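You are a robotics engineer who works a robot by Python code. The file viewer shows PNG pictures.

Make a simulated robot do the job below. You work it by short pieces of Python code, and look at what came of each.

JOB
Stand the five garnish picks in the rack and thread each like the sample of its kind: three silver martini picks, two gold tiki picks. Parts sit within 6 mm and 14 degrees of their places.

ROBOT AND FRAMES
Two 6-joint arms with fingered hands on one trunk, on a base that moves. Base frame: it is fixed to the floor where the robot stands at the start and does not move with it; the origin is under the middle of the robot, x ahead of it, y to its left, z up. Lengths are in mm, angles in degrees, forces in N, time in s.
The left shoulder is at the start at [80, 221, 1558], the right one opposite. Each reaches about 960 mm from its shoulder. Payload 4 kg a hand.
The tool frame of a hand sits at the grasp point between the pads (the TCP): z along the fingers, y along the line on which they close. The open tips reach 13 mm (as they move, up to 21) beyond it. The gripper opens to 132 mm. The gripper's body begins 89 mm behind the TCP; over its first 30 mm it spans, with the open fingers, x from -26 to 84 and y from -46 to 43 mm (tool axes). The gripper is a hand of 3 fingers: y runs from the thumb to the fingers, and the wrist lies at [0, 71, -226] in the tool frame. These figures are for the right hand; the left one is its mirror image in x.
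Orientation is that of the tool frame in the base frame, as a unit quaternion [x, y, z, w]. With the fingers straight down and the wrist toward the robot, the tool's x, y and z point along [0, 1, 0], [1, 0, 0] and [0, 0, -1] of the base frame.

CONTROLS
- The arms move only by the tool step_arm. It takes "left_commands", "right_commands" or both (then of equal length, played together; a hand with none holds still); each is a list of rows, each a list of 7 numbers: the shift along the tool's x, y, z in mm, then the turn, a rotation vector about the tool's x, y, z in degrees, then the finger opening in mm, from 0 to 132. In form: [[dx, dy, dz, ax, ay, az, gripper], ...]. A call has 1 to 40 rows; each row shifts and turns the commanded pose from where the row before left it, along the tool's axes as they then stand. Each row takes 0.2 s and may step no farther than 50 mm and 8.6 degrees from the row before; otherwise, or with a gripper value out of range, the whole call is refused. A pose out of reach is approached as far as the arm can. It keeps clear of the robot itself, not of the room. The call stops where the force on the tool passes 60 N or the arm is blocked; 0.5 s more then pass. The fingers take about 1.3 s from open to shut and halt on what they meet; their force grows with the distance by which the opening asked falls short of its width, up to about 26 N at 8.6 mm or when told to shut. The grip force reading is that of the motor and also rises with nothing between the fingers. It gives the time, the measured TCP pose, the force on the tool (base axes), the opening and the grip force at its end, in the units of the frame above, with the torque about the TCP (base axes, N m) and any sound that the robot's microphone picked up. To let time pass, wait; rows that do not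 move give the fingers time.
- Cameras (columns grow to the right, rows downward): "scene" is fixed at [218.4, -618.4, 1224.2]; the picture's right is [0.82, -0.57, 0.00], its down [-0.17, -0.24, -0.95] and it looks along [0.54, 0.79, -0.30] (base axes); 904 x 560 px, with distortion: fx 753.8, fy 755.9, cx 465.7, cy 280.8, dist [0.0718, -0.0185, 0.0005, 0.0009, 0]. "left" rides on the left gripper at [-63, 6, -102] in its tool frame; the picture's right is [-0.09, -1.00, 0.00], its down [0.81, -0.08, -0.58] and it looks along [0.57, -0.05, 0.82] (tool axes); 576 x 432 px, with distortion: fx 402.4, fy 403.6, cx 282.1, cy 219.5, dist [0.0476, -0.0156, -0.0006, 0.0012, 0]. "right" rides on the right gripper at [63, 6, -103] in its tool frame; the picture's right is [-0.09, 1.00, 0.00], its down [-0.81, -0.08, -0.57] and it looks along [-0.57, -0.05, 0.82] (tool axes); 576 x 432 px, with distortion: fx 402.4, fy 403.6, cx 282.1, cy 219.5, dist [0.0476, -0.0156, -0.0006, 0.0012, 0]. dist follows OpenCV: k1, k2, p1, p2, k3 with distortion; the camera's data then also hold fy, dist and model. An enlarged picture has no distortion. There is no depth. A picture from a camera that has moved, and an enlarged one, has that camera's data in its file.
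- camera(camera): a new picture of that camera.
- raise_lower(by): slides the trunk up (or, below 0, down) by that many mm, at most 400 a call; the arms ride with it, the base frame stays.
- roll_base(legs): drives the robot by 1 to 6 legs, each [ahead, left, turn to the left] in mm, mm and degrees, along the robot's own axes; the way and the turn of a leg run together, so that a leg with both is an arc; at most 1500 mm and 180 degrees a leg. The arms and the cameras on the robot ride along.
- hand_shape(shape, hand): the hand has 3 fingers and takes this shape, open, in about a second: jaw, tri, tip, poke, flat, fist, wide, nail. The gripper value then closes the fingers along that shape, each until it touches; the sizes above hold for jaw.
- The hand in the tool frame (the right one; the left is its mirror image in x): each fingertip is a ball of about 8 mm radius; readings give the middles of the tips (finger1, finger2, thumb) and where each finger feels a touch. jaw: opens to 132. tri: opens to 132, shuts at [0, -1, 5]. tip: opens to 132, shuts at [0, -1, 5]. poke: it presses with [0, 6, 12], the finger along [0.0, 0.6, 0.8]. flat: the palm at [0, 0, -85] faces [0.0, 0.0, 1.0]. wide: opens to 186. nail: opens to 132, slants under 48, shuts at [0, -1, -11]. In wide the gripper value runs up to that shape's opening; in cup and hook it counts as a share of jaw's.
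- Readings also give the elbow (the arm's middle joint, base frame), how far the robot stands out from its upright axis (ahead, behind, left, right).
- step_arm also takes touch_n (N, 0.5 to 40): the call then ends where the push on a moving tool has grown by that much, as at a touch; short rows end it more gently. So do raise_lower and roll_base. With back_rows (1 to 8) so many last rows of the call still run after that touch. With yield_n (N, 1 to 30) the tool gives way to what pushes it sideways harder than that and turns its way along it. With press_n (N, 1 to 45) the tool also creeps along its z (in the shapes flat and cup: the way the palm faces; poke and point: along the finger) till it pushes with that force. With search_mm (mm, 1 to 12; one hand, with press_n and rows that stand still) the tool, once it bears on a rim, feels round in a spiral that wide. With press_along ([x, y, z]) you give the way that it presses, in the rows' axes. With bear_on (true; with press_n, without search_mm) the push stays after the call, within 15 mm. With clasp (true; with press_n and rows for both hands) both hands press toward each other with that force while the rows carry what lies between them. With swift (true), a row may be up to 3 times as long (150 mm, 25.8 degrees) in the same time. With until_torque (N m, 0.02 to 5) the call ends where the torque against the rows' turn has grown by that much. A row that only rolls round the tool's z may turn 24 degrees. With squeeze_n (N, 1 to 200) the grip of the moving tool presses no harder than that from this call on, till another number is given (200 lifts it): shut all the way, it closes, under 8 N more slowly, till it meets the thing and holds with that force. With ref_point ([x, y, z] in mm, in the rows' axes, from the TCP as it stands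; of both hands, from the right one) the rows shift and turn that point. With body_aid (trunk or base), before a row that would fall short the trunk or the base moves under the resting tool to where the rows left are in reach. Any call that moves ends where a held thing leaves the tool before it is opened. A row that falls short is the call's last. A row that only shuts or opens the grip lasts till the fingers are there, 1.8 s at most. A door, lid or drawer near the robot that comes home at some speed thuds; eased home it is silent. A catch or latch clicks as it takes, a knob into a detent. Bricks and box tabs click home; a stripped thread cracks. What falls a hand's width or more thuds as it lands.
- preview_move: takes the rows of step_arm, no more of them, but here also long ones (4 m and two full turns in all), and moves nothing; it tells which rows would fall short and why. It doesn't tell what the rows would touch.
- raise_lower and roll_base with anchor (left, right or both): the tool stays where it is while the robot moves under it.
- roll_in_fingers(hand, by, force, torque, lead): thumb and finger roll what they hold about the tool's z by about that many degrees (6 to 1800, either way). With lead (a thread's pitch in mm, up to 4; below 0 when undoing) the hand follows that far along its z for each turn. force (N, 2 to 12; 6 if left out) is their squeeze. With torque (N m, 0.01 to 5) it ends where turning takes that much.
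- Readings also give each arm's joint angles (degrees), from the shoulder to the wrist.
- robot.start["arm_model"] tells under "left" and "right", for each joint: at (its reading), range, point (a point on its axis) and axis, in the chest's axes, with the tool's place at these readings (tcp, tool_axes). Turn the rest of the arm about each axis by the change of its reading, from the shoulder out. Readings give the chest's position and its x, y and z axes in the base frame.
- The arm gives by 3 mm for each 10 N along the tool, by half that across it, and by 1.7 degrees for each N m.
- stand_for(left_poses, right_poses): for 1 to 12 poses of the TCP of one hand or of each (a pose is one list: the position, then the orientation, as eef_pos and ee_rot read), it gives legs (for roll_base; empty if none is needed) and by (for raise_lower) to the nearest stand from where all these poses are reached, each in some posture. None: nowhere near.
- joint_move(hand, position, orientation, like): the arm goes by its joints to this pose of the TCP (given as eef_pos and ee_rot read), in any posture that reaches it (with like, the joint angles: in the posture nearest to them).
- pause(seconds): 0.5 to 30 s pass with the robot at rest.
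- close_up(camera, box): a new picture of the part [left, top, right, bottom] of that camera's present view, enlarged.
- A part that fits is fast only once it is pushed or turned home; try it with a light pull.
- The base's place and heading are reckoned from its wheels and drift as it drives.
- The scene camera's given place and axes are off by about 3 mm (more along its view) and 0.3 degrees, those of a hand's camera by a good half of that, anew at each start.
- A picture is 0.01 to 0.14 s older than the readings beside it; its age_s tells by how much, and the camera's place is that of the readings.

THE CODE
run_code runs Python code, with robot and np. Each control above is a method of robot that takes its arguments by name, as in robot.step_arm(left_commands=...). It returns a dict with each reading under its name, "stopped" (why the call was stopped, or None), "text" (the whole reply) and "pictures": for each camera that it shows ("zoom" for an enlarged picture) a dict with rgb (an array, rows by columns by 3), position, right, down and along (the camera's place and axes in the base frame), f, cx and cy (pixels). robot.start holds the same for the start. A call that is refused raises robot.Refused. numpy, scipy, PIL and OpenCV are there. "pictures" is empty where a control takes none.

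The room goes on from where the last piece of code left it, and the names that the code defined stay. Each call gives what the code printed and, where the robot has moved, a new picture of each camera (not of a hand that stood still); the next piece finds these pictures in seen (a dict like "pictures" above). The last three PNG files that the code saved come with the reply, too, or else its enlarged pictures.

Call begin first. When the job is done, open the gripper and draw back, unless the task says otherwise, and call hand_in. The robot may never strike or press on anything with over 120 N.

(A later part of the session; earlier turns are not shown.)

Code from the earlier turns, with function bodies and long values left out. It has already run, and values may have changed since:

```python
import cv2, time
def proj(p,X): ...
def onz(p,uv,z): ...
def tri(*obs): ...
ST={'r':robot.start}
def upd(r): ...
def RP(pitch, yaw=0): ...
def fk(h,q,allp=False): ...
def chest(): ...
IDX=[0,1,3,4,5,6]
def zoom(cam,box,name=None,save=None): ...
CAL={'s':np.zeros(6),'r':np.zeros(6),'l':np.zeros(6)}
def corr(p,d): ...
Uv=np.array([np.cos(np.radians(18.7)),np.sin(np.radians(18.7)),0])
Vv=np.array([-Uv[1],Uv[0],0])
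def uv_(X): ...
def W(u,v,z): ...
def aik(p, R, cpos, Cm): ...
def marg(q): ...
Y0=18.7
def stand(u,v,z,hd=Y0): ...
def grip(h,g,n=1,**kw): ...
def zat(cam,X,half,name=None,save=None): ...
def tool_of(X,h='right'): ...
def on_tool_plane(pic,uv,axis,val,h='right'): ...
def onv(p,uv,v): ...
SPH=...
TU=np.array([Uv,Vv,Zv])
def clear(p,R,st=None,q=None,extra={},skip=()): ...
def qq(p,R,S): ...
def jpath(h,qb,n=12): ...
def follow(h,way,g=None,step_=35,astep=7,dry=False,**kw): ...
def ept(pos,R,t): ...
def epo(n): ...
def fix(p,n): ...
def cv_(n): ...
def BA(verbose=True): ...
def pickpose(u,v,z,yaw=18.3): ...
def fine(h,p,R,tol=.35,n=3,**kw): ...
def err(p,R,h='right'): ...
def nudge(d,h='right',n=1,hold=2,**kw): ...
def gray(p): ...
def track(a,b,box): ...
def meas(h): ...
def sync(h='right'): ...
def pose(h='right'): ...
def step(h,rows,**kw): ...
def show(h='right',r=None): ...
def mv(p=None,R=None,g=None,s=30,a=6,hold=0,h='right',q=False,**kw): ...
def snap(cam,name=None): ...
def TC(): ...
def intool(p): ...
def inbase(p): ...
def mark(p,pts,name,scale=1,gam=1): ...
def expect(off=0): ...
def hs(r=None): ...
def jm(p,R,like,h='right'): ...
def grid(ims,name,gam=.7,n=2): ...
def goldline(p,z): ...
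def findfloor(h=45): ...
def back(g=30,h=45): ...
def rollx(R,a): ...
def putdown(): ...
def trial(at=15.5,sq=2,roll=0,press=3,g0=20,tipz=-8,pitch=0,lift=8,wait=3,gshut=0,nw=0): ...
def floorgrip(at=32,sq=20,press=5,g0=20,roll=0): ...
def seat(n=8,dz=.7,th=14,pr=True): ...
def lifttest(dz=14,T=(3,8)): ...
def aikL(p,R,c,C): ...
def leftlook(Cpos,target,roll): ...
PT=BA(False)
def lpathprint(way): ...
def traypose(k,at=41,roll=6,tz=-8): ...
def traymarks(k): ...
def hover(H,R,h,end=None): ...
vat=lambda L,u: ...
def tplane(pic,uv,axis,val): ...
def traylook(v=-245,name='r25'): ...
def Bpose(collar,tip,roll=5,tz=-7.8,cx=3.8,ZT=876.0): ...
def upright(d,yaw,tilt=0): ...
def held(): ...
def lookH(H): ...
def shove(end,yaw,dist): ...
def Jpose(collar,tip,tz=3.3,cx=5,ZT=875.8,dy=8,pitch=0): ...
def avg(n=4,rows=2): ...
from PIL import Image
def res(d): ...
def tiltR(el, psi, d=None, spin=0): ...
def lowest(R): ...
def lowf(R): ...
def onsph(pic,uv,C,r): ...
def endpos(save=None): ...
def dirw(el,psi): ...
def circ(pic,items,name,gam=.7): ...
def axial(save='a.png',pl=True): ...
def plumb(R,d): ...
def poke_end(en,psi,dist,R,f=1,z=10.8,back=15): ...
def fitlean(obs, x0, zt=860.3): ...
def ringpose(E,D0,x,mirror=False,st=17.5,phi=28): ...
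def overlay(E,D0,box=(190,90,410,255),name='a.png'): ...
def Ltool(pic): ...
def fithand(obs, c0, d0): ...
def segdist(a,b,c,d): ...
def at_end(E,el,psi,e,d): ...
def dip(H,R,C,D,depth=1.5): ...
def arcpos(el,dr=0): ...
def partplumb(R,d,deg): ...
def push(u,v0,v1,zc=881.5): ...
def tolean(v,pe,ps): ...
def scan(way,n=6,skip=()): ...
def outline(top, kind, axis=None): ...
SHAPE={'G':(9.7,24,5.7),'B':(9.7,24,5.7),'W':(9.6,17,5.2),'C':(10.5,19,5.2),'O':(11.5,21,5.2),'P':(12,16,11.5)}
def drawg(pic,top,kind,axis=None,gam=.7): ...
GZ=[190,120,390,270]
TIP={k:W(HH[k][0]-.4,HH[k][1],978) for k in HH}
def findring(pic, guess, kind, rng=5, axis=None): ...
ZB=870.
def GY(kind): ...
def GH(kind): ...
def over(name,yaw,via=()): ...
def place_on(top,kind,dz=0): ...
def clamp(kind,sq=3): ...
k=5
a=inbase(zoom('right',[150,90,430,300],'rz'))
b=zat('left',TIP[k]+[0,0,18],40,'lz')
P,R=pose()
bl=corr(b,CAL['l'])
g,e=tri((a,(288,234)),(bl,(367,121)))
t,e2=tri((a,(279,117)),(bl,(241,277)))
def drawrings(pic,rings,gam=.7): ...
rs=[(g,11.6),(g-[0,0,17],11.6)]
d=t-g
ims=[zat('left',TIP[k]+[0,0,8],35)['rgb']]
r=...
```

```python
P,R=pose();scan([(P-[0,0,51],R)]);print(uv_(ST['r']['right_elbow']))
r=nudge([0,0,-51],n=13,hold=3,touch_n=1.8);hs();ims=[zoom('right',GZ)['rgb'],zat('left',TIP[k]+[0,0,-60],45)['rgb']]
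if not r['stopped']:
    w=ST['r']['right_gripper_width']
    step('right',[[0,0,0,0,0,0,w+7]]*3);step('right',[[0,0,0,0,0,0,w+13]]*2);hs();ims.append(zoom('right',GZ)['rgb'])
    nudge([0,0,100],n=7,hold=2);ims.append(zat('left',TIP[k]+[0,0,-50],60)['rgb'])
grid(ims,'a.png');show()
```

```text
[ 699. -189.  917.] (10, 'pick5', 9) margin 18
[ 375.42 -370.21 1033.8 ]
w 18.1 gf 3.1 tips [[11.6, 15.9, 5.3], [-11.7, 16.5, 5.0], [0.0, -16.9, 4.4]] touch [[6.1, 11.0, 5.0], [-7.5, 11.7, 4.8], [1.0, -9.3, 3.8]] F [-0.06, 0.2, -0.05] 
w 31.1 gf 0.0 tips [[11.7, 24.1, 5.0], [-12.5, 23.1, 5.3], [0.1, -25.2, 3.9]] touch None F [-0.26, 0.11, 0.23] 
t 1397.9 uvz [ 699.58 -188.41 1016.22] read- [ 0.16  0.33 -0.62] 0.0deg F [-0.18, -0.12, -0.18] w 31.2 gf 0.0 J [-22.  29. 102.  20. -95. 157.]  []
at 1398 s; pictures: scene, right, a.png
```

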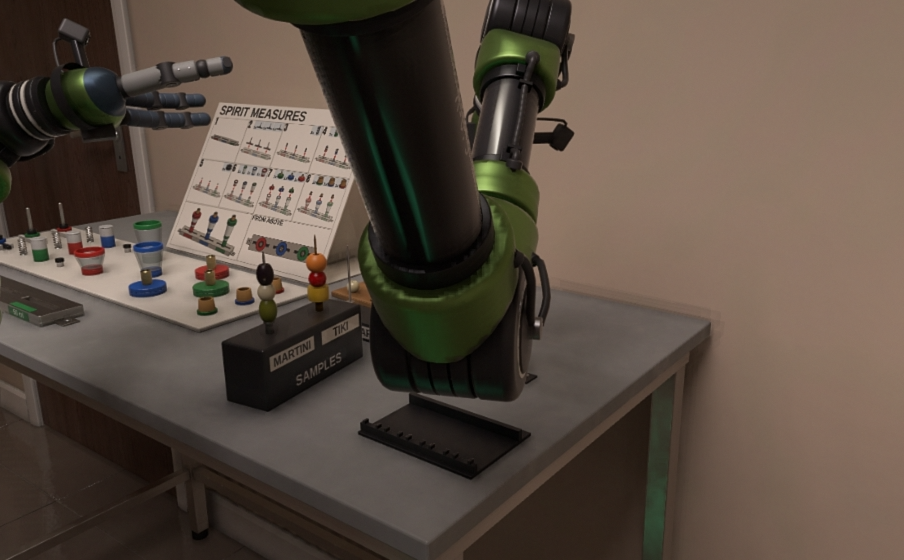

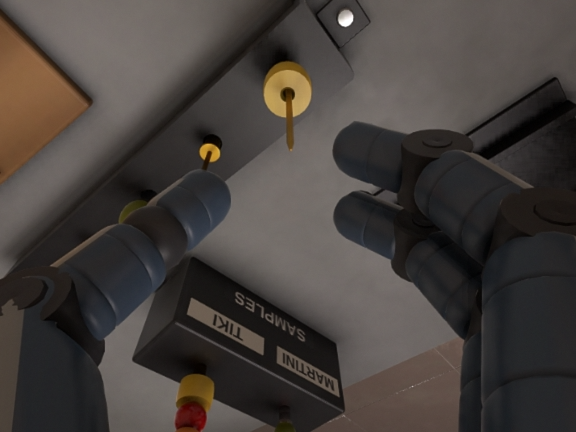

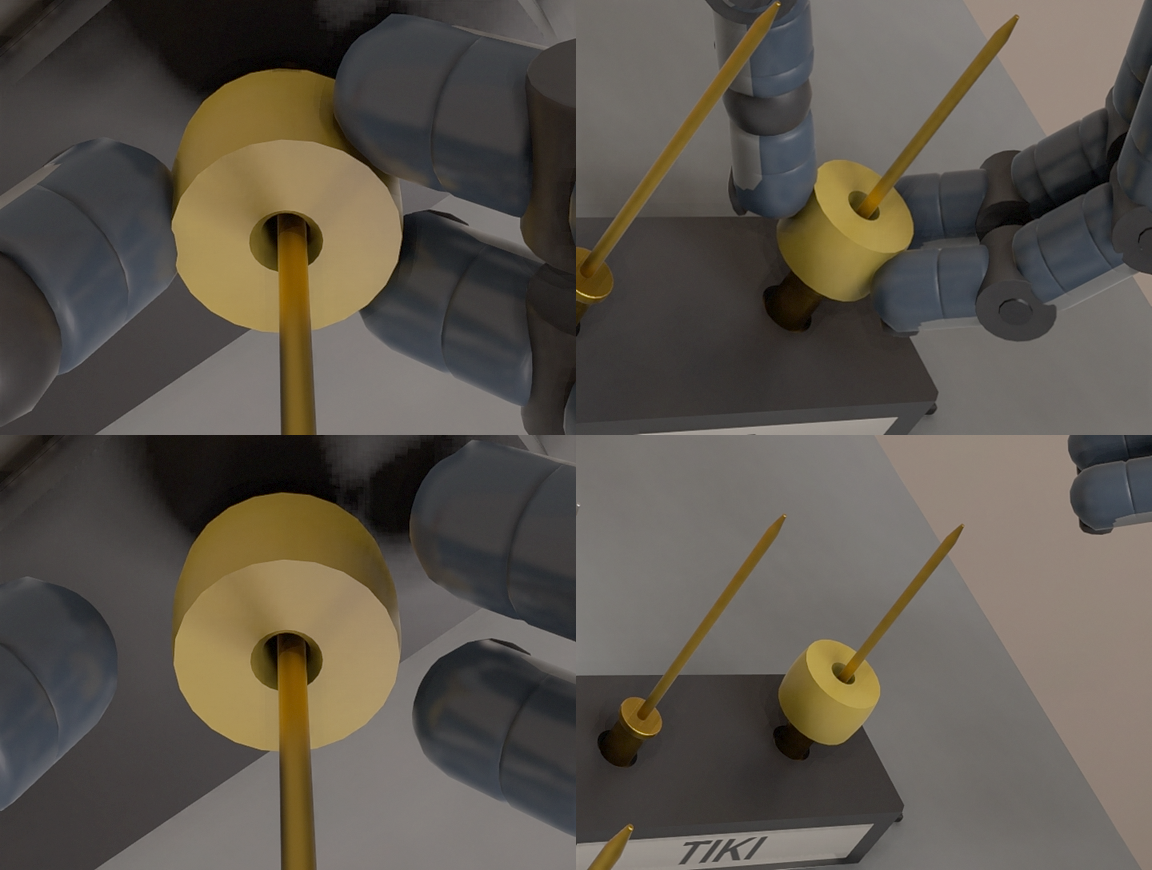

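```python
print(np.round(SPH))
b=corr(zat('left',pose()[0]+[0,0,20],70),CAL['l']);a=inbase(snap('right'))
Image.fromarray(b['rgb']).save('a.png');Image.fromarray(a['rgb']).save('b.png')
```

```text
[[  12.   30.  -13.   11.]
 [ -12.   30.  -13.   11.]
 [  12.   43.  -42.   13.]
 [ -12.   43.  -42.   13.]
 [  12.   38.  -70.   13.]
 [ -12.   38.  -70.   13.]
 [   0.  -24.  -14.   10.]
 [   0.  -43.  -41.   13.]
 [   0.  -38.  -70.   13.]
 [   0.   18. -110.   34.]
 [   0.  -18. -110.   34.]
 [   0.   10. -140.   42.]
 [ -40.   10. -130.   25.]
 [  66.    6. -108.   26.]
 [   0.   45. -195.   50.]
 [   0.   71. -226.   70.]]
at 1398 s; pictures: a.png, b.png
```

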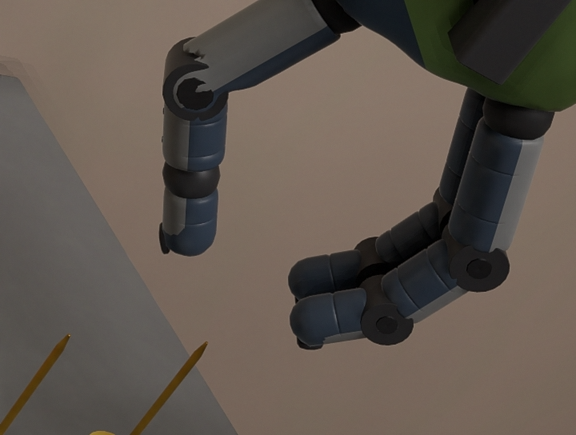

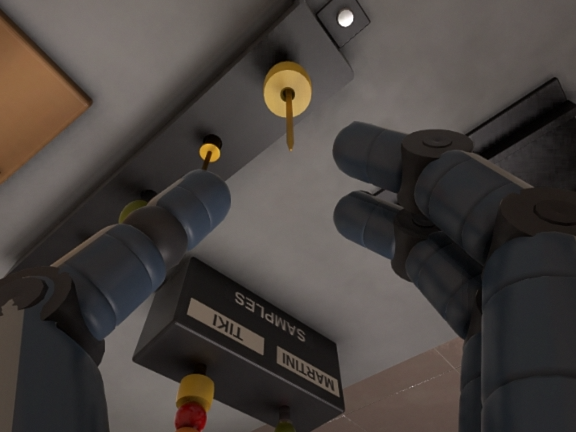

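```python
LEFT=['G1','G2','P1','W1','W2','W3','C1','C2','B1','B2','B3','O1','O2']
RIBS=[((940,79),(781,89)),((934,-10),(773,3)),((859,175),(846,-85))]
def sd2(P,a,b):
    a=np.array(a,float);b=np.array(b,float);t=np.clip((P-a)@(b-a)/((b-a)@(b-a)),0,1);return np.linalg.norm(P-a-t[:,None]*(b-a),axis=1)
def fingers(w):
    S=[];yf=w/2+8;yt=-w/2-9
    for t in np.linspace(0,1,4):
        for x in (12,-12): S+= [[x,yf+16*t,5-14*t,8.3+1.7*t],[x,yf+16+14*t,-9-26*t,10.5]]
        S+=[[0,yt-10*t,4-18*t,8.3+1*t],[0,yt-10-14*t,-14-25*t,10]]
    return np.array(S)
def gclear(name,yaw,left,op=10):
    kind=name[0];R=RP(0,Y0+yaw);g=PT[name];y,w=GY(kind);p=np.array([g[0],g[1],ZB+GH(kind)+4.7])-R@[0,y,0]
    S=fingers(w+op);P=S[:,:3]@R.T+p;best=(99,'')
    for n in left:
        if n==name: continue
        r,h,rt=SHAPE[n[0]];c=PT[n];z=np.clip(P[:,2],ZB+r*.8,ZB+h-r*.8) if n[0]!='P' else np.clip(P[:,2],ZB,ZB+h-6)
        d=(np.sqrt((P[:,0]-c[0])**2+(P[:,1]-c[1])**2+(P[:,2]-z)**2)-r-S[:,3]).min()
        if d<best[0]: best=(d,n)
    T=np.array([[x,yy,0] for x,y0,sg in((12,w/2+8,1),(-12,w/2+8,1),(0,-w/2-9,-1)) for yy in y0+sg*np.linspace(-1,op/2+5,4)])@R.T+p;T=T@TU.T
    rb=min(sd2(T[:,:2],*r).min() for r in RIBS)
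    return best[0],best[1],rb
yaws=np.arange(-180,180,15)
print('    ',' '.join('%5d'%y for y in yaws))
for n in LEFT:
    o=[gclear(n,y,LEFT) for y in yaws];print(n,' ',' '.join('%3d%2s'%(min(x[0],30),x[1] if x[0]<8 else '') for x in o));print(' rib',' '.join('%5d'%x[2] for x in o))
```

```text
-180  -165  -150  -135  -120  -105   -90   -75   -60   -45   -30   -15     0    15    30    45    60    75    90   105   120   135   150   165
G1     3O1   6G2   0G2  -5G2 -11G2 -10G2  -5G2 -11G2 -10G2  -7O1  -2O1  -7O1  -6O1  -2O1   3O1   6G2   0G2  -5G2  -8G2  -4G2   1G2  -1O1  -4O1  -1O1
 rib    36    33    29    26    25    26    28    26    25    27    30    35    40    38    36    31    27    24    23    25    28    33    39    37
G2     0O1  -3O1  -4O1   0O1   0G1  -5G1  -8G1  -4G1  -2O2  -3O2   0O1  -4O1  -8O1  -5O1  -5O1  -8O1 -11G1 -10G1  -5G1 -11G1 -10G1  -3G1   2G1   6O1
 rib     2     0     1     1     0     0     0     0     1     1     0     0     4     6     0     0     0     1     1     0     1     0     2     6
P1    -2B1  -5B1  -2B1   5B1  12    13     9    10     2C1  -1C1   0B1  -8B1 -10B1  -5B1 -11B1  -7B1   0B1   7B1  14    15    11     3O1  -2O1  -3O1
 rib     0     1     1     0     1     2     4     2     2     1     0     1     1     1     1     4     4     1     0     2     0     0     1     0
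W1    16    10     4O2  -2O2  -7O2  -9O2  -5O2   0O2   6O2  12    14     9     3O2  -1O2  -7O2 -11O2  -9O2  -6O2 -11O2  -9O2  -5O2   0O2   5O2  11  
 rib    25    27    30    35    38    35    35    36    31    28    27    28    29    27    27    29    32    37    39    37    37    33    28    26
W2     0W3  -4W3  -4W3   0W3   6W3  12    12     4B3  -2B3  -4B3   0W3  -5W3  -7W3  -3W3  -4W3  -7W3  -4W3   0W3   5W3  10    10     3B3   1B3   3B3
 rib     0     1     0     0     0     0     6     8     1     1     1     0     0     1     0     1     4     8     3     0     0     0     0     0
W3    -7W2  -3W2  -4W2  -7W2  -4W2 -10B3 -10B3  -6B3 -11B3  -8B3  -1B3   4B3   0W2  -4W2  -4C1  -3C1  -1C1  -4C1  -4B3  -6B3  -3B3   3B3   0W2  -5W2
 rib     8     9    12     6     2     0     0     0     4     8     9    10    11     9     4     2     1     2     3     1     1     3     6     8
C1     0P1   0C2  -2W3  -1W3   0W3  -3W3  -8B1 -10B1  -5B1   1B1   1C2  -3C2  -4C2  -1C2  -4C2  -2C2  -7B1 -14B1 -11B1  -8B1 -14B1 -10B1  -4B1   0P1
 rib     2     3     1     0     0     0     0     1     0     2     0     1     0     0     0     2     3     1     2     3     0     0     0     1
C2    -4C1  -1C1  -4C1  -2C1   3C1  -3B2  -9B2 -10B2  -4B2   2B2   6B1   6C1   1C1   0C1   3C1  -1B2  -8B2 -14B2 -10B2  -8B2 -14B2  -9B2  -3B2  -3C1
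 rib     4     3     0     1     1     0     0     1     1     0     0     1     1     3     6     0     0     1     0     1     0     2     3     4
B1    -5P1  -1P1  -5P1  -4P1  -6C1  -9C1  -7C1  -4C1  -8C1  -8C1  -3C1  -5B2  -5B2  -2B2  -6B2  -3B2   3B2  -1C1  -6C1  -7C1  -3C1   1C1   0P1  -5P1
 rib     1     0     0     4    10    12     8     3     0     0     0     0     0     0     0     0     1     6    11    12     6     0     0     1
B2    -5B1  -2B1  -6B1  -3B1  -7C2  -9C2  -6C2  -5C2  -8C2  -8C2  -3C2   1C2   1B1   0B1   3B1   9     3C2  -1C2  -6C2  -7C2  -3C2   2C2   1B1  -5B1
 rib     0     0     1     0     1     5    11    12     5     0     0     1     1     1     1     3     9    12     8     2     0     0     1     0
B3     2W2   7W2  13    15     9     3W3  -1W3  -2W3   0W3   5W3   6W2   8    12    14     8     3W3  -1W3  -4W3  -4W3   0W3  -4W3  -4W3   0W3   1W2
 rib     0     1     1     6    12    15    11     7     1     1     1     0     0     1     1     0     3     8    13    17    13     7     1     0
O1   -11G2  -9G2  -8G2 -11G2  -6G2   1G2   7O2  10     3G1  -3G1  -6G1  -3G1   0P1  -6G2  -6G2  -1G2   6G2  11     5G1  -1G1  -8G1 -11G1  -5G1 -11G1
 rib     1     0     2     6     5     5     7     5     3     0     0     0     1     0     0     1     5     4     3     5     8     5     1     1
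O2     6W1   0W1  -5W1  -9W1  -7W1  -3W1  -8W1  -8W1  -2W1   2W1   8    12     8    10     6W1   0W1  -5W1  -7W1  -7G2  -4G2  -6G2  -6G2   0G2   8  
 rib    14    16    12     6     1     0     1     0     3     8    15    17    15     9     4     1     0     0     2     0     0     2     6    11
at 1398 s; pictures: none, as the robot has not moved
```

```python
def gpose(name,yaw,dz=0):
    kind=name[0];R=RP(0,Y0+yaw);g=PT[name];return np.array([g[0],g[1],ZB+GH(kind)+4.7+dz])-R@[0,GY(kind)[0],0],R
def okp(p,R,S,m=8):
    s=aik(p,R,*S)
    return bool(s) and marg(s[0])>=m and s[0][3]>=14
def feas(S,yaws=np.arange(-100,61,10)):
    o={}
    for n in LEFT: o[n]=[y for y in yaws if all(okp(*gpose(n,y,dz),S) for dz in(0,130))]
    for k in TIP: o[k]=[y for y in yaws if all(okp(np.array([TIP[k][0],TIP[k][1],z]),RP(0,Y0+y),S) for z in(915,1020))]
    return o
import itertools,time
t0=time.time();res_=[]
for u,v,z in itertools.product((180,210,240),(60,120,180,240,300),(1380,1450,1520)):
    o=feas(stand(u,v,z));res_.append((min(len(x) for x in o.values()),sum(len(x) for x in o.values()),u,v,z,o))
res_.sort(key=lambda x:(-x[0],-x[1]))
for r_ in res_[:14]: print(r_[:5],{k:(int(min(x)),int(max(x)),len(x)) for k,x in r_[5].items() if k in('G1','B2','W1','C2',1,5) and x})
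print(time.time()-t0)
```

```text
(6, 158, 240, 120, 1520) {'G1': (-100, -30, 6), 'W1': (-100, 30, 11), 'C2': (-100, 10, 9), 'B2': (-100, 0, 8), 1: (-100, 10, 9), 5: (-80, -30, 6)}
(6, 150, 240, 180, 1520) {'G1': (-100, -20, 6), 'W1': (-100, 20, 10), 'C2': (-70, 0, 8), 'B2': (-70, 0, 8), 1: (-100, 0, 8), 5: (-90, -40, 6)}
(6, 145, 240, 240, 1520) {'G1': (-100, -10, 7), 'W1': (-100, 10, 10), 'C2': (-80, 0, 9), 'B2': (-80, -10, 8), 1: (-100, -10, 8), 5: (-100, -40, 7)}
(6, 137, 240, 300, 1520) {'G1': (-100, -10, 8), 'W1': (-100, 0, 8), 'C2': (-80, -10, 8), 'B2': (-80, -20, 7), 1: (-80, -20, 7), 5: (-100, -50, 6)}
(5, 128, 180, 180, 1450) {'G1': (-100, -30, 6), 'W1': (-100, 10, 9), 'C2': (-70, 0, 8), 'B2': (-70, -20, 6), 1: (-100, -10, 7), 5: (-90, -40, 6)}
(5, 121, 180, 240, 1450) {'G1': (-100, -20, 6), 'W1': (-100, 0, 8), 'C2': (-80, 0, 9), 'B2': (-70, -30, 5), 1: (-60, -20, 5), 5: (-90, -50, 5)}
(5, 119, 180, 300, 1450) {'G1': (-100, -20, 6), 'W1': (-100, -10, 7), 'C2': (-80, -10, 8), 'B2': (-80, -40, 5), 1: (-70, -30, 5), 5: (-100, -50, 6)}
(5, 118, 210, 300, 1450) {'G1': (-100, 0, 8), 'W1': (-100, -10, 7), 'C2': (-80, -20, 7), 'B2': (-80, -10, 8), 1: (-70, -30, 5), 5: (-100, -60, 5)}
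(4, 146, 240, 60, 1450) {'G1': (-100, -10, 7), 'W1': (-100, 20, 10), 'C2': (-100, 0, 8), 'B2': (-100, 10, 9), 1: (-100, 0, 8), 5: (-70, -40, 4)}
(4, 144, 210, 60, 1450) {'G1': (-90, -40, 4), 'W1': (-100, 30, 11), 'C2': (-100, 10, 9), 'B2': (-100, 10, 9), 1: (-100, 0, 8), 5: (-70, -30, 5)}
(4, 138, 210, 120, 1450) {'G1': (-100, -20, 6), 'W1': (-100, 10, 9), 'C2': (-100, 0, 8), 'B2': (-100, 10, 9), 1: (-100, -10, 7), 5: (-80, -40, 5)}
(4, 136, 210, 180, 1520) {'G1': (-100, -50, 4), 'W1': (-100, 20, 10), 'C2': (-70, 0, 8), 'B2': (-70, -30, 5), 1: (-100, 0, 8), 5: (-90, -30, 7)}
(4, 135, 240, 120, 1450) {'G1': (-100, 10, 9), 'W1': (-100, 10, 9), 'C2': (-100, 0, 8), 'B2': (-100, 0, 8), 1: (-100, -10, 7), 5: (-80, -40, 5)}
(4, 132, 210, 180, 1450) {'G1': (-100, 0, 8), 'W1': (-100, 10, 9), 'C2': (-70, -10, 7), 'B2': (-70, 0, 8), 1: (-100, -20, 6), 5: (-90, -50, 5)}
6.2279276847839355
at 1398 s; pictures: none, as the robot has not moved
```

```python
from functools import lru_cache
def armclear(p,R,S):
    s=aik(p,R,*S)
    return clear(p,R,S,s[0],skip=('board','rack','table','pick1','pick2','pick3','pick4','pick5')) if s else None
YW=np.arange(-100,31,5)
NB={n:{y:{m:gclear(n,y,[m])[0] for m in LEFT if m!=n} for y in YW} for n in LEFT}
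RB={n:{y:gclear(n,y,[])[2] for y in YW} for n in LEFT}
def order(o):
    @lru_cache(None)
    def best(left):
        if not left: return (99,0,())
        cnt=lambda c:sum(n[0]==c for n in left);done=dict(G=3-cnt('G'),W=3-cnt('W'),B=3-cnt('B'),P=2-cnt('P'),C=2-cnt('C'),O=2-cnt('O'));out=(-99,0,())
        for n in left:
            pre=dict(W='G',B='W',C='P',O='C').get(n[0])
            if pre and done[pre]<=done[n[0]]: continue
            rest=tuple(m for m in left if m!=n)
            if not o[n]: continue
            c,y=max((min([NB[n][y][m] for m in rest]+[12]),y) for y in o[n])
            b=best(rest);cand=(min(c,b[0]),c+b[1],((n,int(y),round(c,1)),)+b[2])
            if cand[:2]>out[:2]: out=cand
        return out
    return best(tuple(LEFT))
for st_ in [(180,120,1450),(180,180,1450),(200,120,1470),(200,180,1470),(220,120,1490),(220,180,1490)]:
    S=stand(*st_);o=feas(S,YW);print(st_,order(o))
    print('   ',[(k,int(min(o[k])),int(max(o[k])),armclear(np.array([*TIP[k][:2],915]),RP(0,Y0-55),S)) for k in TIP if o[k]])
    print('   ',min((armclear(*gpose(n,y),S),n,y) for n in LEFT for y in o[n]))
```

```text
(180, 120, 1450) (np.float64(6.9908137488207025), np.float64(145.746527787474), (('P1', -100, np.float64(11.2)), ('W1', -25, 12), ('C2', -20, np.float64(7.0)), ('C1', 0, 12), ('B1', -55, 12), ('O2', 25, 12), ('O1', -90, np.float64(7.6)), ('G2', -10, 12), ('G1', -50, 12), ('W2', -90, 12), ('W3', 10, 12), ('B2', -15, 12), ('B3', 0, 12)))
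    [(1, -100, -5, (21, 'block', 3)), (2, -100, -10, (21, 'block', 3)), (3, -65, -20, (33, 'block', 1)), (4, -75, -30, (73, 'sampT', 12)), (5, -80, -35, (76, 'tray', 1))]
    ((10, 'mat', 7), 'G2', np.int64(-10))
(180, 180, 1450) (np.float64(6.2796329470172285), np.float64(145.27044669583793), (('W2', -95, 12), ('C2', -20, np.float64(7.0)), ('B3', -5, 12), ('O2', 15, 12), ('G2', -50, np.float64(6.3)), ('W3', -20, 12), ('P1', -100, 12), ('C1', 0, 12), ('B1', -55, 12), ('O1', -95, 12), ('G1', -30, 12), ('W1', 10, 12), ('B2', -15, 12)))
    [(1, -100, -10, (21, 'block', 3)), (2, -65, -20, (21, 'block', 3)), (3, -75, -30, (33, 'block', 1)), (4, -80, -35, (51, 'sampM', 18)), (5, -90, -40, (67, 'sampM', 19))]
    ((7, 'sampM', 19), 'B3', np.int64(-45))
(200, 120, 1470) (np.float64(6.9908137488207025), np.float64(147.77290438214652), (('P1', -100, np.float64(11.2)), ('W1', -25, 12), ('C2', -20, np.float64(7.0)), ('C1', 0, 12), ('B1', -55, 12), ('O2', 25, 12), ('O1', -85, np.float64(9.6)), ('G2', 0, 12), ('G1', -40, 12), ('W2', -90, 12), ('W3', 10, 12), ('B2', -5, 12), ('B3', 5, 12)))
    [(1, -100, 0, (21, 'block', 3)), (2, -100, -10, (21, 'block', 3)), (3, -65, -15, (33, 'block', 1)), (4, -75, -25, (73, 'sampT', 12)), (5, -85, -35, (76, 'tray', 1))]
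    ((10, 'mat', 7), 'G2', np.int64(-10))
(200, 180, 1470) (np.float64(6.2796329470172285), np.float64(145.27044669583793), (('W2', -95, 12), ('C2', -20, np.float64(7.0)), ('B3', -5, 12), ('O2', 15, 12), ('G2', -50, np.float64(6.3)), ('W3', -20, 12), ('P1', -95, 12), ('C1', 0, 12), ('B1', -55, 12), ('O1', -95, 12), ('G1', -20, 12), ('W1', 15, 12), ('B2', -10, 12)))
    [(1, -100, -10, (21, 'block', 3)), (2, -65, -15, (21, 'block', 3)), (3, -75, -25, (33, 'block', 1)), (4, -85, -35, (56, 'sampM', 18)), (5, -90, -40, (70, 'sampM', 19))]
    ((10, 'mat', 7), 'G2', np.int64(-10))
(220, 120, 1490) (np.float64(6.9908137488207025), np.float64(147.77290438214652), (('P1', -100, np.float64(11.2)), ('W1', -25, 12), ('C2', -20, np.float64(7.0)), ('C1', 0, 12), ('B1', -55, 12), ('O2', 25, 12), ('O1', -85, np.float64(9.6)), ('G2', 0, 12), ('G1', -30, 12), ('W2', -90, 12), ('W3', 10, 12), ('B2', 0, 12), ('B3', 5, 12)))
    [(1, -100, 5, (21, 'block', 3)), (2, -100, -5, (21, 'block', 3)), (3, -70, -15, (33, 'block', 1)), (4, -75, -25, (73, 'sampT', 12)), (5, -85, -30, (76, 'tray', 1))]
    ((10, 'mat', 7), 'G2', np.int64(-10))
(220, 180, 1490) (np.float64(6.9908137488207025), np.float64(145.746527787474), (('P1', -100, np.float64(11.2)), ('W1', -25, 12), ('C2', -20, np.float64(7.0)), ('C1', 0, 12), ('B1', -55, 12), ('O2', -15, 12), ('O1', -90, np.float64(7.6)), ('G2', 0, 12), ('G1', -15, 12), ('W2', -95, 12), ('B3', 0, 12), ('W3', 5, 12), ('B2', 0, 12)))
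    [(1, -100, -5, (21, 'block', 3)), (2, -70, -15, (21, 'block', 3)), (3, -75, -25, (33, 'block', 1)), (4, -85, -30, (62, 'sampM', 18)), (5, -95, -35, (74, 'sampM', 19))]
    ((10, 'mat', 7), 'G2', np.int64(-10))
at 1398 s; pictures: none, as the robot has not moved
```

```python
s=cv_('sN')
for px in [(200,533),(30,552),(172,497)]: print(px,uv_(onz(s,px,0)),uv_(onz(s,px,150)))
nudge(W(-50,0,30),n=3)
r=upd(robot.raise_lower(by=117));sync('right');sync('left');show('right');show('left');print(r['chest position'],r['robot x, y, heading'],uv_(r['right_elbow']),uv_(r['left_elbow']))
p=zoom('scene',[0,300,420,560]);grid([p['rgb']],'a.png',gam=.5,n=1)
```

```text
(200, 533) [986.35 950.92   0.  ] [867.29 754.71 150.  ]
(30, 552) [ 694.98 1235.4     0.  ] [ 611.53 1004.43  150.  ]
(172, 497) [1040.81 1161.35    0.  ] [915.1  939.43 150.  ]
t 1401.0 uvz [ 650.72 -188.16 1162.7 ] read- [0. 0. 0.] 0.0deg F [-0.5, -0.9, 0.1] w 31.2 gf 0.0 J [ -25.   27.  113.   18. -102.  161.]  []
t 1401.0 uvz [ 540.37   94.96 1296.5 ] read- [0. 0. 0.] 0.0deg F [0.7, -0.8, -0.5] w 131.2 gf 0.0 J [  54.   -7.  132.  119. -101.   55.]  []
[183.4, -178.5, 1470.3] [179.7, -176.7, 20.1] [ 379.05 -359.19 1153.5 ] [ 185.23  -11.39 1094.4 ]
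at 1401 s; pictures: scene, right, left, a.png
```

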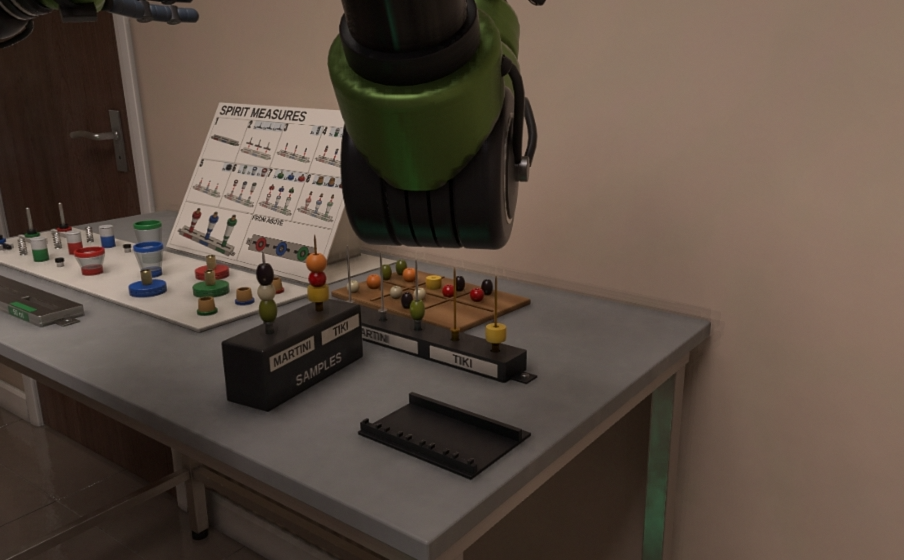

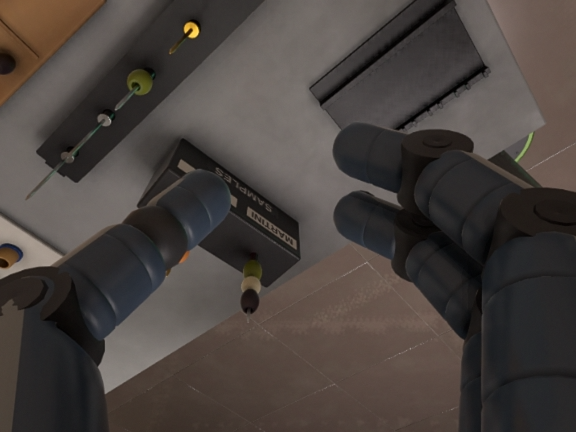

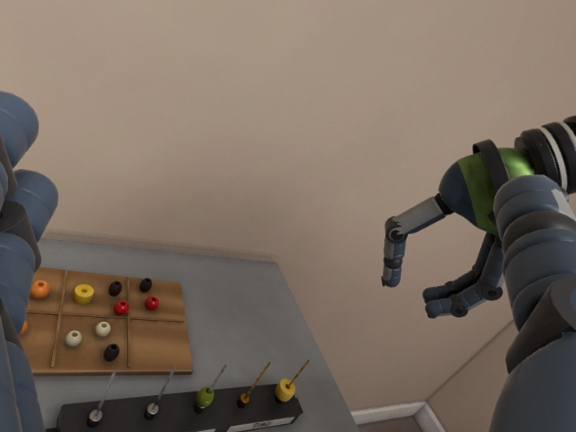

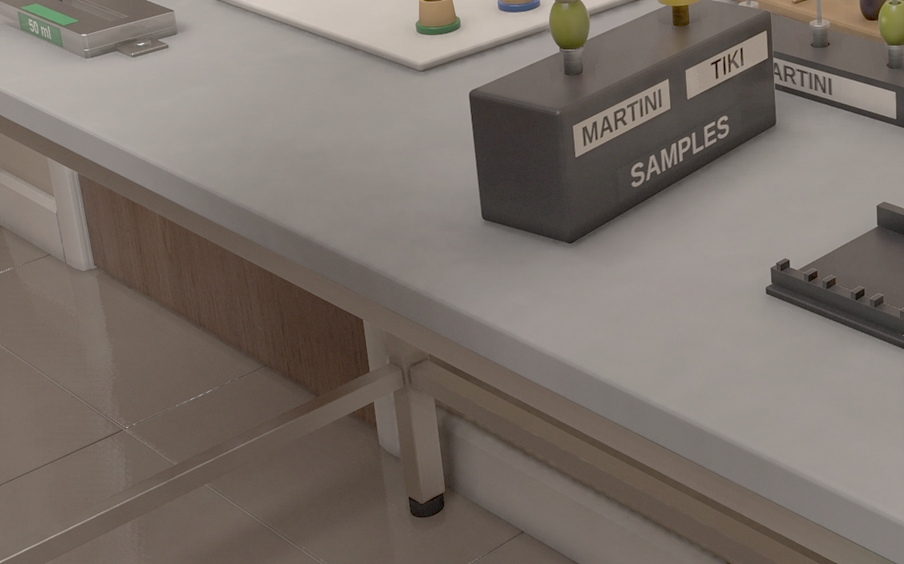

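```python
r=upd(robot.roll_base(legs=[[5,345,0]]));sync('right');sync('left');print(r['stopped'],r['robot x, y, heading'],uv_([*r['robot x, y, heading'][:2],0]),r['stands out']);show('right');show('left')
```

```text
None [62.0, 158.1, 20.3] [109.42 129.88   0.  ] [610.0, 290.0, 522.0, 313.0]
t 1404.0 uvz [ 646.6   171.13 1163.3 ] read- [0. 0. 0.] 0.0deg F [0.1, -0.1, 0.2] w 31.2 gf 0.0 J [ -25.   27.  113.   18. -103.  161.]  []
t 1404.0 uvz [ 538.5   454.97 1296.3 ] read- [0. 0. 0.] 0.0deg F [0.1, 0.2, -0.1] w 131.2 gf 0.1 J [  54.   -7.  132.  119. -101.   55.]  []
at 1404 s; pictures: scene, right, left
```

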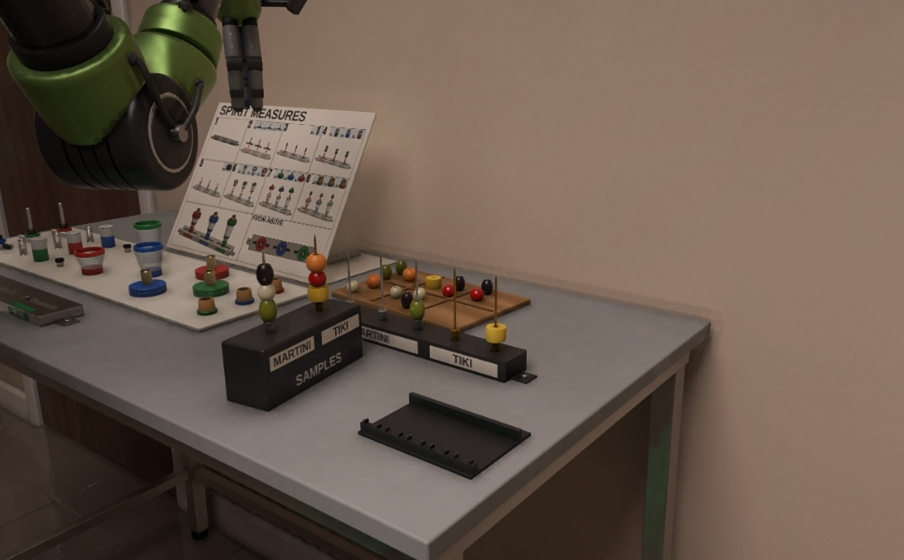

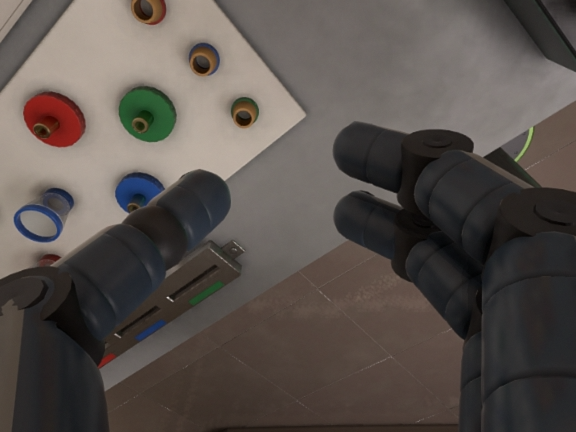

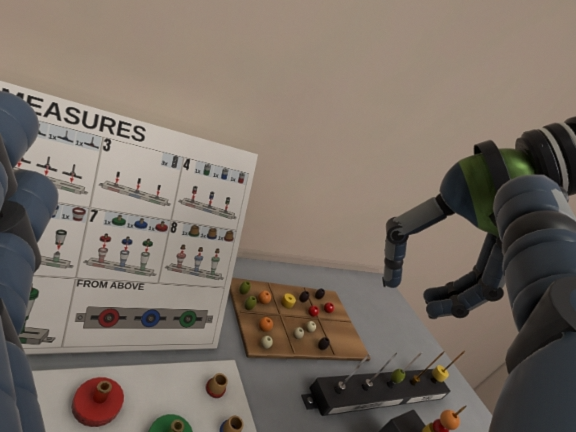

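```python
way=[(W(680,100,1163),RP(0,Y0-12))];scan(way)
print(aik(*way[0],*chest()))
follow('right',way,step_=20,astep=5);p=inbase(snap('right'))
im=np.ascontiguousarray((255*(p['rgb']/255.)**.55).astype('uint8'))
for u in (100,150,200,250,300,350,400):
    q=proj(p,W(u,130,860));cv2.circle(im,tuple(np.int32(q).tolist()),2,(255,255,0),-1);cv2.putText(im,str(u),(int(q[0])+4,int(q[1])),0,.35,(255,255,0))
Image.fromarray(im).resize((1152,864)).save('a.png')
```

```text
[ 680.  100. 1163.] (79, 'sampM', 20) margin 4
[array([ -12.69,   30.59,    0.  ,  105.75,   38.21, -111.01,  138.49]), array([ -12.69,   30.59,    0.  ,  105.75, -141.79,  111.01,  -41.51])]
t 1405.5 uvz [ 679.36  100.16 1164.12] read- [-0.96  0.24  1.68] 0.1deg F [-0.4, -0.2, 0.1] w 31.2 gf 0.1 J [ -13.   30.  107.   38. -112.  139.]  []
at 1405 s; pictures: scene, right, a.png
```

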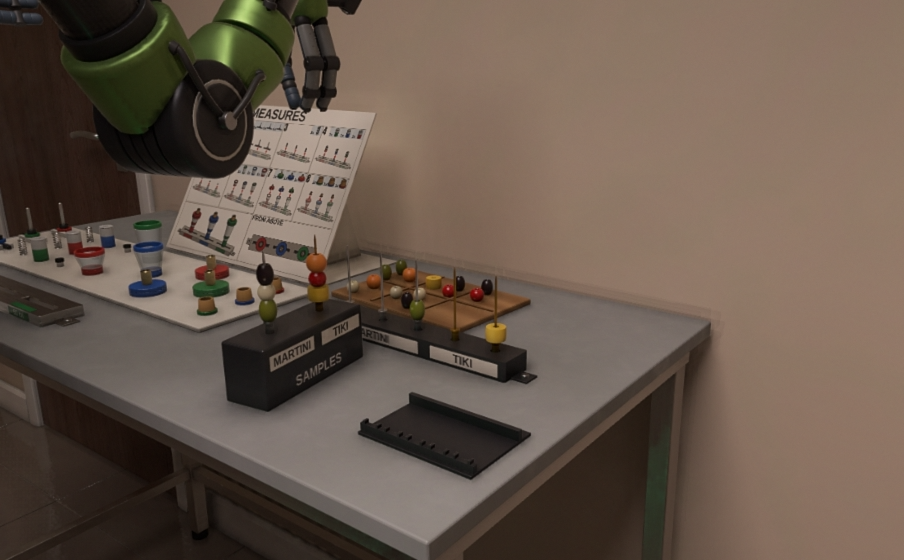

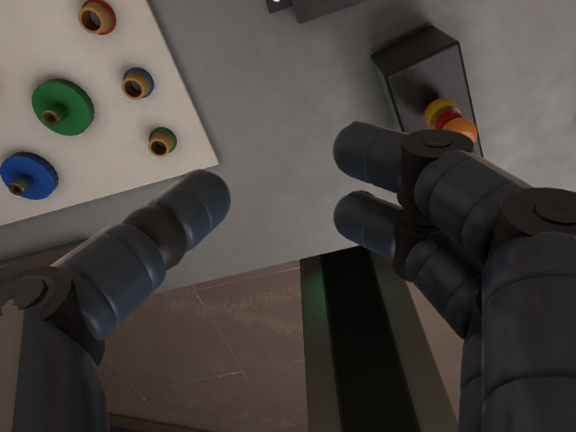

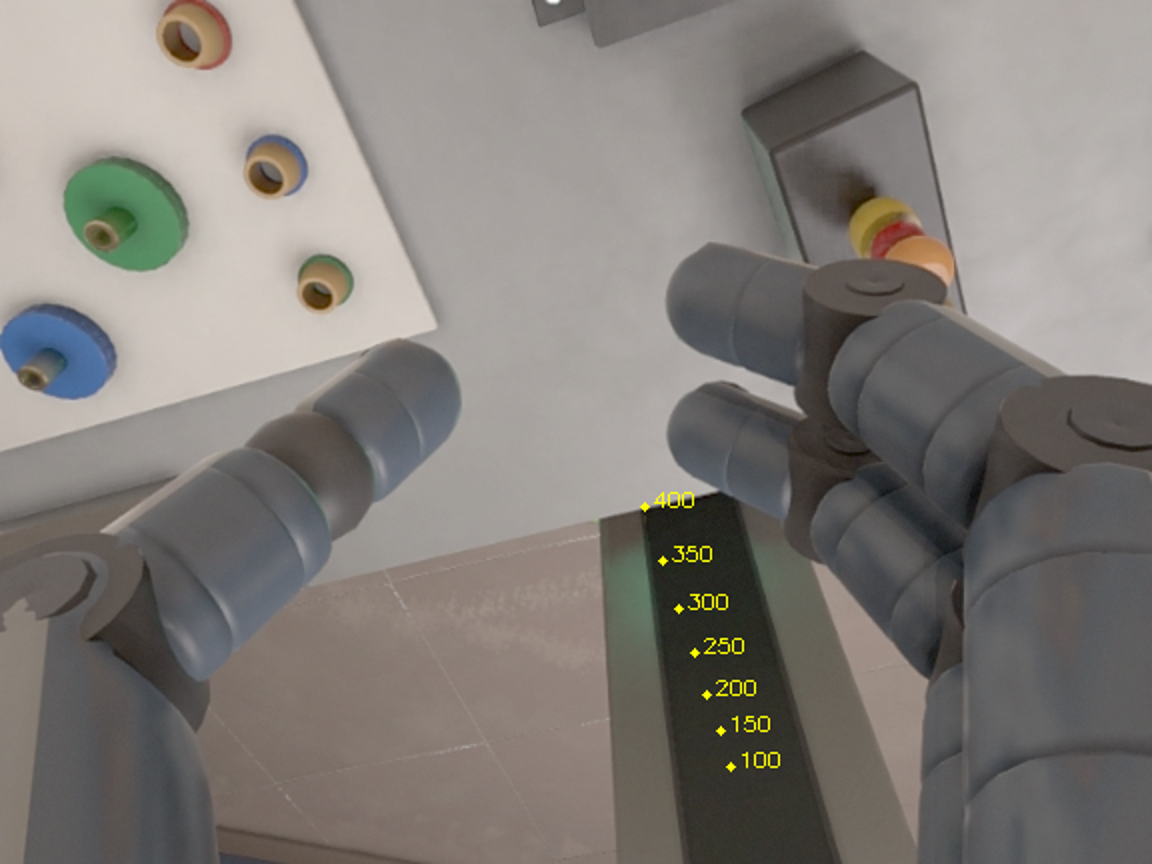

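```python
follow('right',[(W(640,40,1140),RP(0,Y0-45))],step_=20,astep=5)
print(uv_(ST['r']['right_elbow']))
r=upd(robot.roll_base(legs=[[95,-6,0]]));sync('right');sync('left');print(r['stopped'],r['robot x, y, heading'],uv_([*r['robot x, y, heading'][:2],0]),r['stands out']);show('right');show('left');print(uv_(r['right_elbow']),uv_(r['left_elbow']))
```

```text
t 1407.4 uvz [ 640.4    39.54 1139.84] read- [ 0.59 -0.7  -0.24] 0.2deg F [-0.3, 0.2, 0.0] w 31.2 gf 0.1 J [ -10.   18.  122.   22. -104.  159.]  []
[ 345.03  -57.66 1124.8 ]
None [155.6, 187.2, 20.2] [207.4  127.43   0.  ] [590.0, 290.0, 520.0, 303.0]
t 1409.4 uvz [ 731.32   35.29 1140.5 ] read- [0. 0. 0.] 0.0deg F [-0.6, -0.1, 0.3] w 31.2 gf 0.1 J [ -10.   18.  122.   22. -105.  159.]  []
t 1409.4 uvz [ 630.53  449.89 1298.4 ] read- [0. 0. 0.] 0.0deg F [0.4, 0.5, 0.5] w 131.2 gf 0.1 J [  54.   -7.  132.  119. -101.   55.]  []
[ 441.73  -63.58 1125.  ] [ 278.09  341.57 1095.4 ]
at 1409 s; pictures: scene, right, left
```

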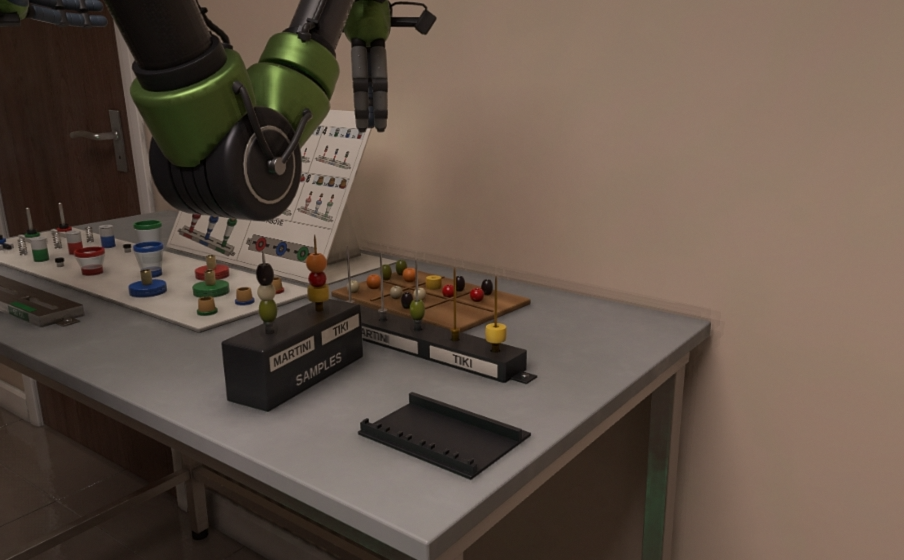

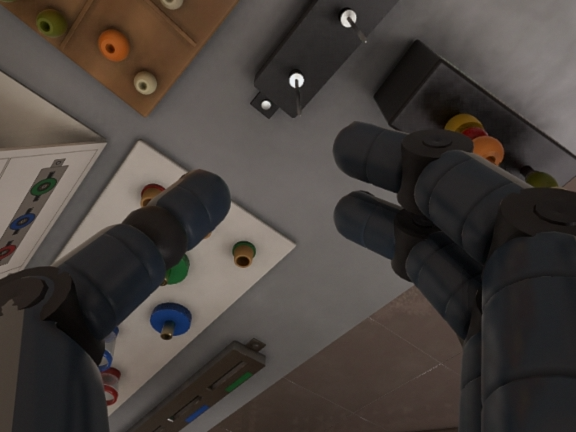

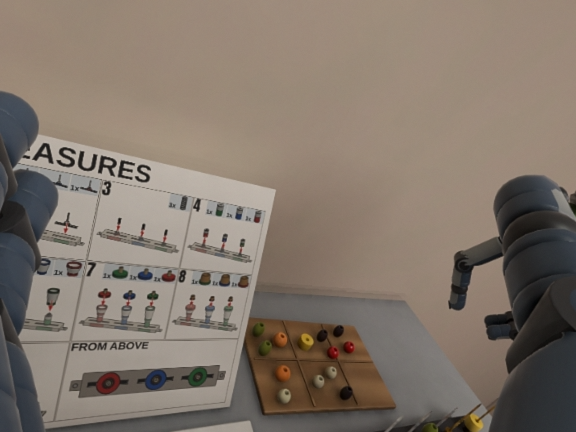

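```python
S=chest(); q0=np.array(ST['r']['left_joint angles'])
tg=W(735,-20,960);c_=[]
for u,v,z in itertools.product((460,500,540,580),(300,340,380),(1100,1150,1200)):
    for roll in range(-60,61,15):
        p,R=leftlook(W(u,v,z),tg,roll)
        for q in aikL(p,R,*S):
            if marg(q)>6: c_.append((round(marg(q)),u,v,z,roll,np.round(q[IDX]),np.round(uv_(p))))
c_.sort(key=lambda x:-x[0])
for x in c_[:25]: print(x)
print(aikL(*pose('left'),*S),q0)
```

```text
(38, 580, 300, 1100, -60, array([  5., -26., 105., 121., -77.,  22.]), array([ 635.,  201., 1060.]))
(34, 540, 300, 1100, -60, array([  2., -32., 108., 126., -73.,  14.]), array([ 604.,  206., 1062.]))
(30, 500, 300, 1100, -45, array([  8., -34., 106., 121., -85.,   3.]), array([ 572.,  210., 1065.]))
(30, 540, 300, 1150, -45, array([ 11., -31., 116., 111., -85.,  20.]), array([ 601.,  209., 1100.]))
(30, 580, 300, 1150, -60, array([  7., -28., 117., 112., -73.,  34.]), array([ 632.,  206., 1097.]))
(29, 580, 340, 1150, -60, array([ 18., -26., 115., 113., -86.,  39.]), array([ 629.,  242., 1101.]))
(29, 580, 340, 1150, -60, array([  18.,  -26.,  115.,  -67.,   86., -141.]), array([ 629.,  242., 1101.]))
(28, 500, 300, 1100, -60, array([ -2., -38., 110., 133., -69.,   5.]), array([ 572.,  212., 1064.]))
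(28, 500, 300, 1150, -45, array([ 12., -38., 119., 114., -82.,  14.]), array([ 569.,  214., 1103.]))
(28, 500, 340, 1100, -60, array([ 19., -37., 109., 123., -87.,  20.]), array([ 568.,  247., 1066.]))
(28, 540, 340, 1100, -60, array([ 17., -30., 107., 121., -87.,  24.]), array([ 600.,  242., 1065.]))
(28, 540, 340, 1150, -60, array([ 20., -33., 119., 114., -84.,  34.]), array([ 598.,  246., 1103.]))
(27, 540, 300, 1100, -45, array([  8., -28., 103., 118., -88.,   9.]), array([ 604.,  205., 1063.]))
(27, 540, 300, 1150, -60, array([  5., -36., 120., 116., -68.,  26.]), array([ 602.,  210., 1099.]))
(27, 580, 300, 1150, -45, array([ 11., -23., 112., 109., -88.,  26.]), array([ 632.,  205., 1098.]))
(26, 460, 300, 1100, -45, array([  7., -40., 108., 125., -84.,  -4.]), array([ 539.,  216., 1067.]))
(26, 500, 340, 1150, -60, array([ 23., -40., 121., 116., -85.,  30.]), array([ 566.,  250., 1105.]))
(26, 540, 340, 1150, -60, array([  20.,  -33.,  119.,  -66.,   84., -146.]), array([ 598.,  246., 1103.]))
(26, 580, 300, 1150, -60, array([   7.,  -28.,  117.,  -68.,   73., -146.]), array([ 632.,  206., 1097.]))
(26, 580, 340, 1100, -60, array([ 16., -24., 103., 120., -89.,  29.]), array([ 631.,  238., 1063.]))
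(24, 460, 340, 1100, -60, array([ 23., -42., 111., 124., -90.,  16.]), array([ 535.,  252., 1068.]))
(24, 580, 300, 1100, -45, array([  9., -21.,  99., 116., -91.,  14.]), array([ 634.,  200., 1061.]))
(24, 580, 300, 1200, -45, array([ 13., -24., 123., 103., -87.,  37.]), array([ 629.,  210., 1137.]))
(24, 580, 300, 1200, -45, array([  13.,  -24.,  123.,  -77.,   87., -143.]), array([ 629.,  210., 1137.]))
(23, 500, 300, 1150, -60, array([  2., -43., 123., 122., -64.,  17.]), array([ 570.,  215., 1102.]))
[array([ 53.52,  -5.94,   0.  , 130.85, 118.14, -99.92,  55.38]), array([  53.52,   -5.94,    0.  ,  130.85,  -61.86,   99.92, -124.62])] [  54.3   -6.7    0.   131.5  118.7 -100.6   55.4]
at 1409 s; pictures: none, as the robot has not moved
```

```python
p,R=leftlook(W(530,350,1150),tg,-60);q=aikL(p,R,*S)[0];print(q)
way=jpath('left',q,8);lpathprint(way)
for t_ in np.linspace(0,1,5):
    _,_,pts=fk('left',q0+(q-q0)*t_,True);print(np.round(uv_(S[0]+S[1]@pts[3])))
follow('left',way,dry=True,step_=30,astep=6)
```

```text
[ 24.17 -34.03   0.   118.72 114.72 -88.01  35.04]
[ 637.48  428.94 1278.32] minz 1232 wrist [ 456.72  574.88 1231.95]
[ 641.91  406.62 1256.69] minz 1206 wrist [ 463.54  554.13 1206.18]
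[ 643.42  383.07 1233.63] minz 1181 wrist [ 466.79  531.89 1180.9 ]
[ 641.63  358.51 1209.32] minz 1156 wrist [ 466.21  508.65 1156.32]
[ 636.19  333.26 1183.96] minz 1133 wrist [ 461.62  484.98 1132.65]
[ 626.77  307.71 1157.78] minz 1110 wrist [ 452.94  461.45 1110.09]
[ 613.09  282.32 1131.04] minz 1089 wrist [ 440.17  438.67 1088.84]
[ 594.95  257.63 1104.04] minz 1069 wrist [ 423.38  417.22 1069.11]
[ 272.  342. 1093.]
[ 241.  309. 1097.]
[ 203.  285. 1105.]
[ 160.  271. 1119.]
[ 114.  269. 1138.]
15 left hand would fall short: row 10, 11, 12, 13, 14, 15 (row 10: the arm would meet the robot's body; short by 16.0 mm and 1.0 degrees; the last pose is in reach with the trunk moved by -650.0 mm; with body_aid the robot looks for a place from which the rows are in reach)
at 1409 s; pictures: scene
```

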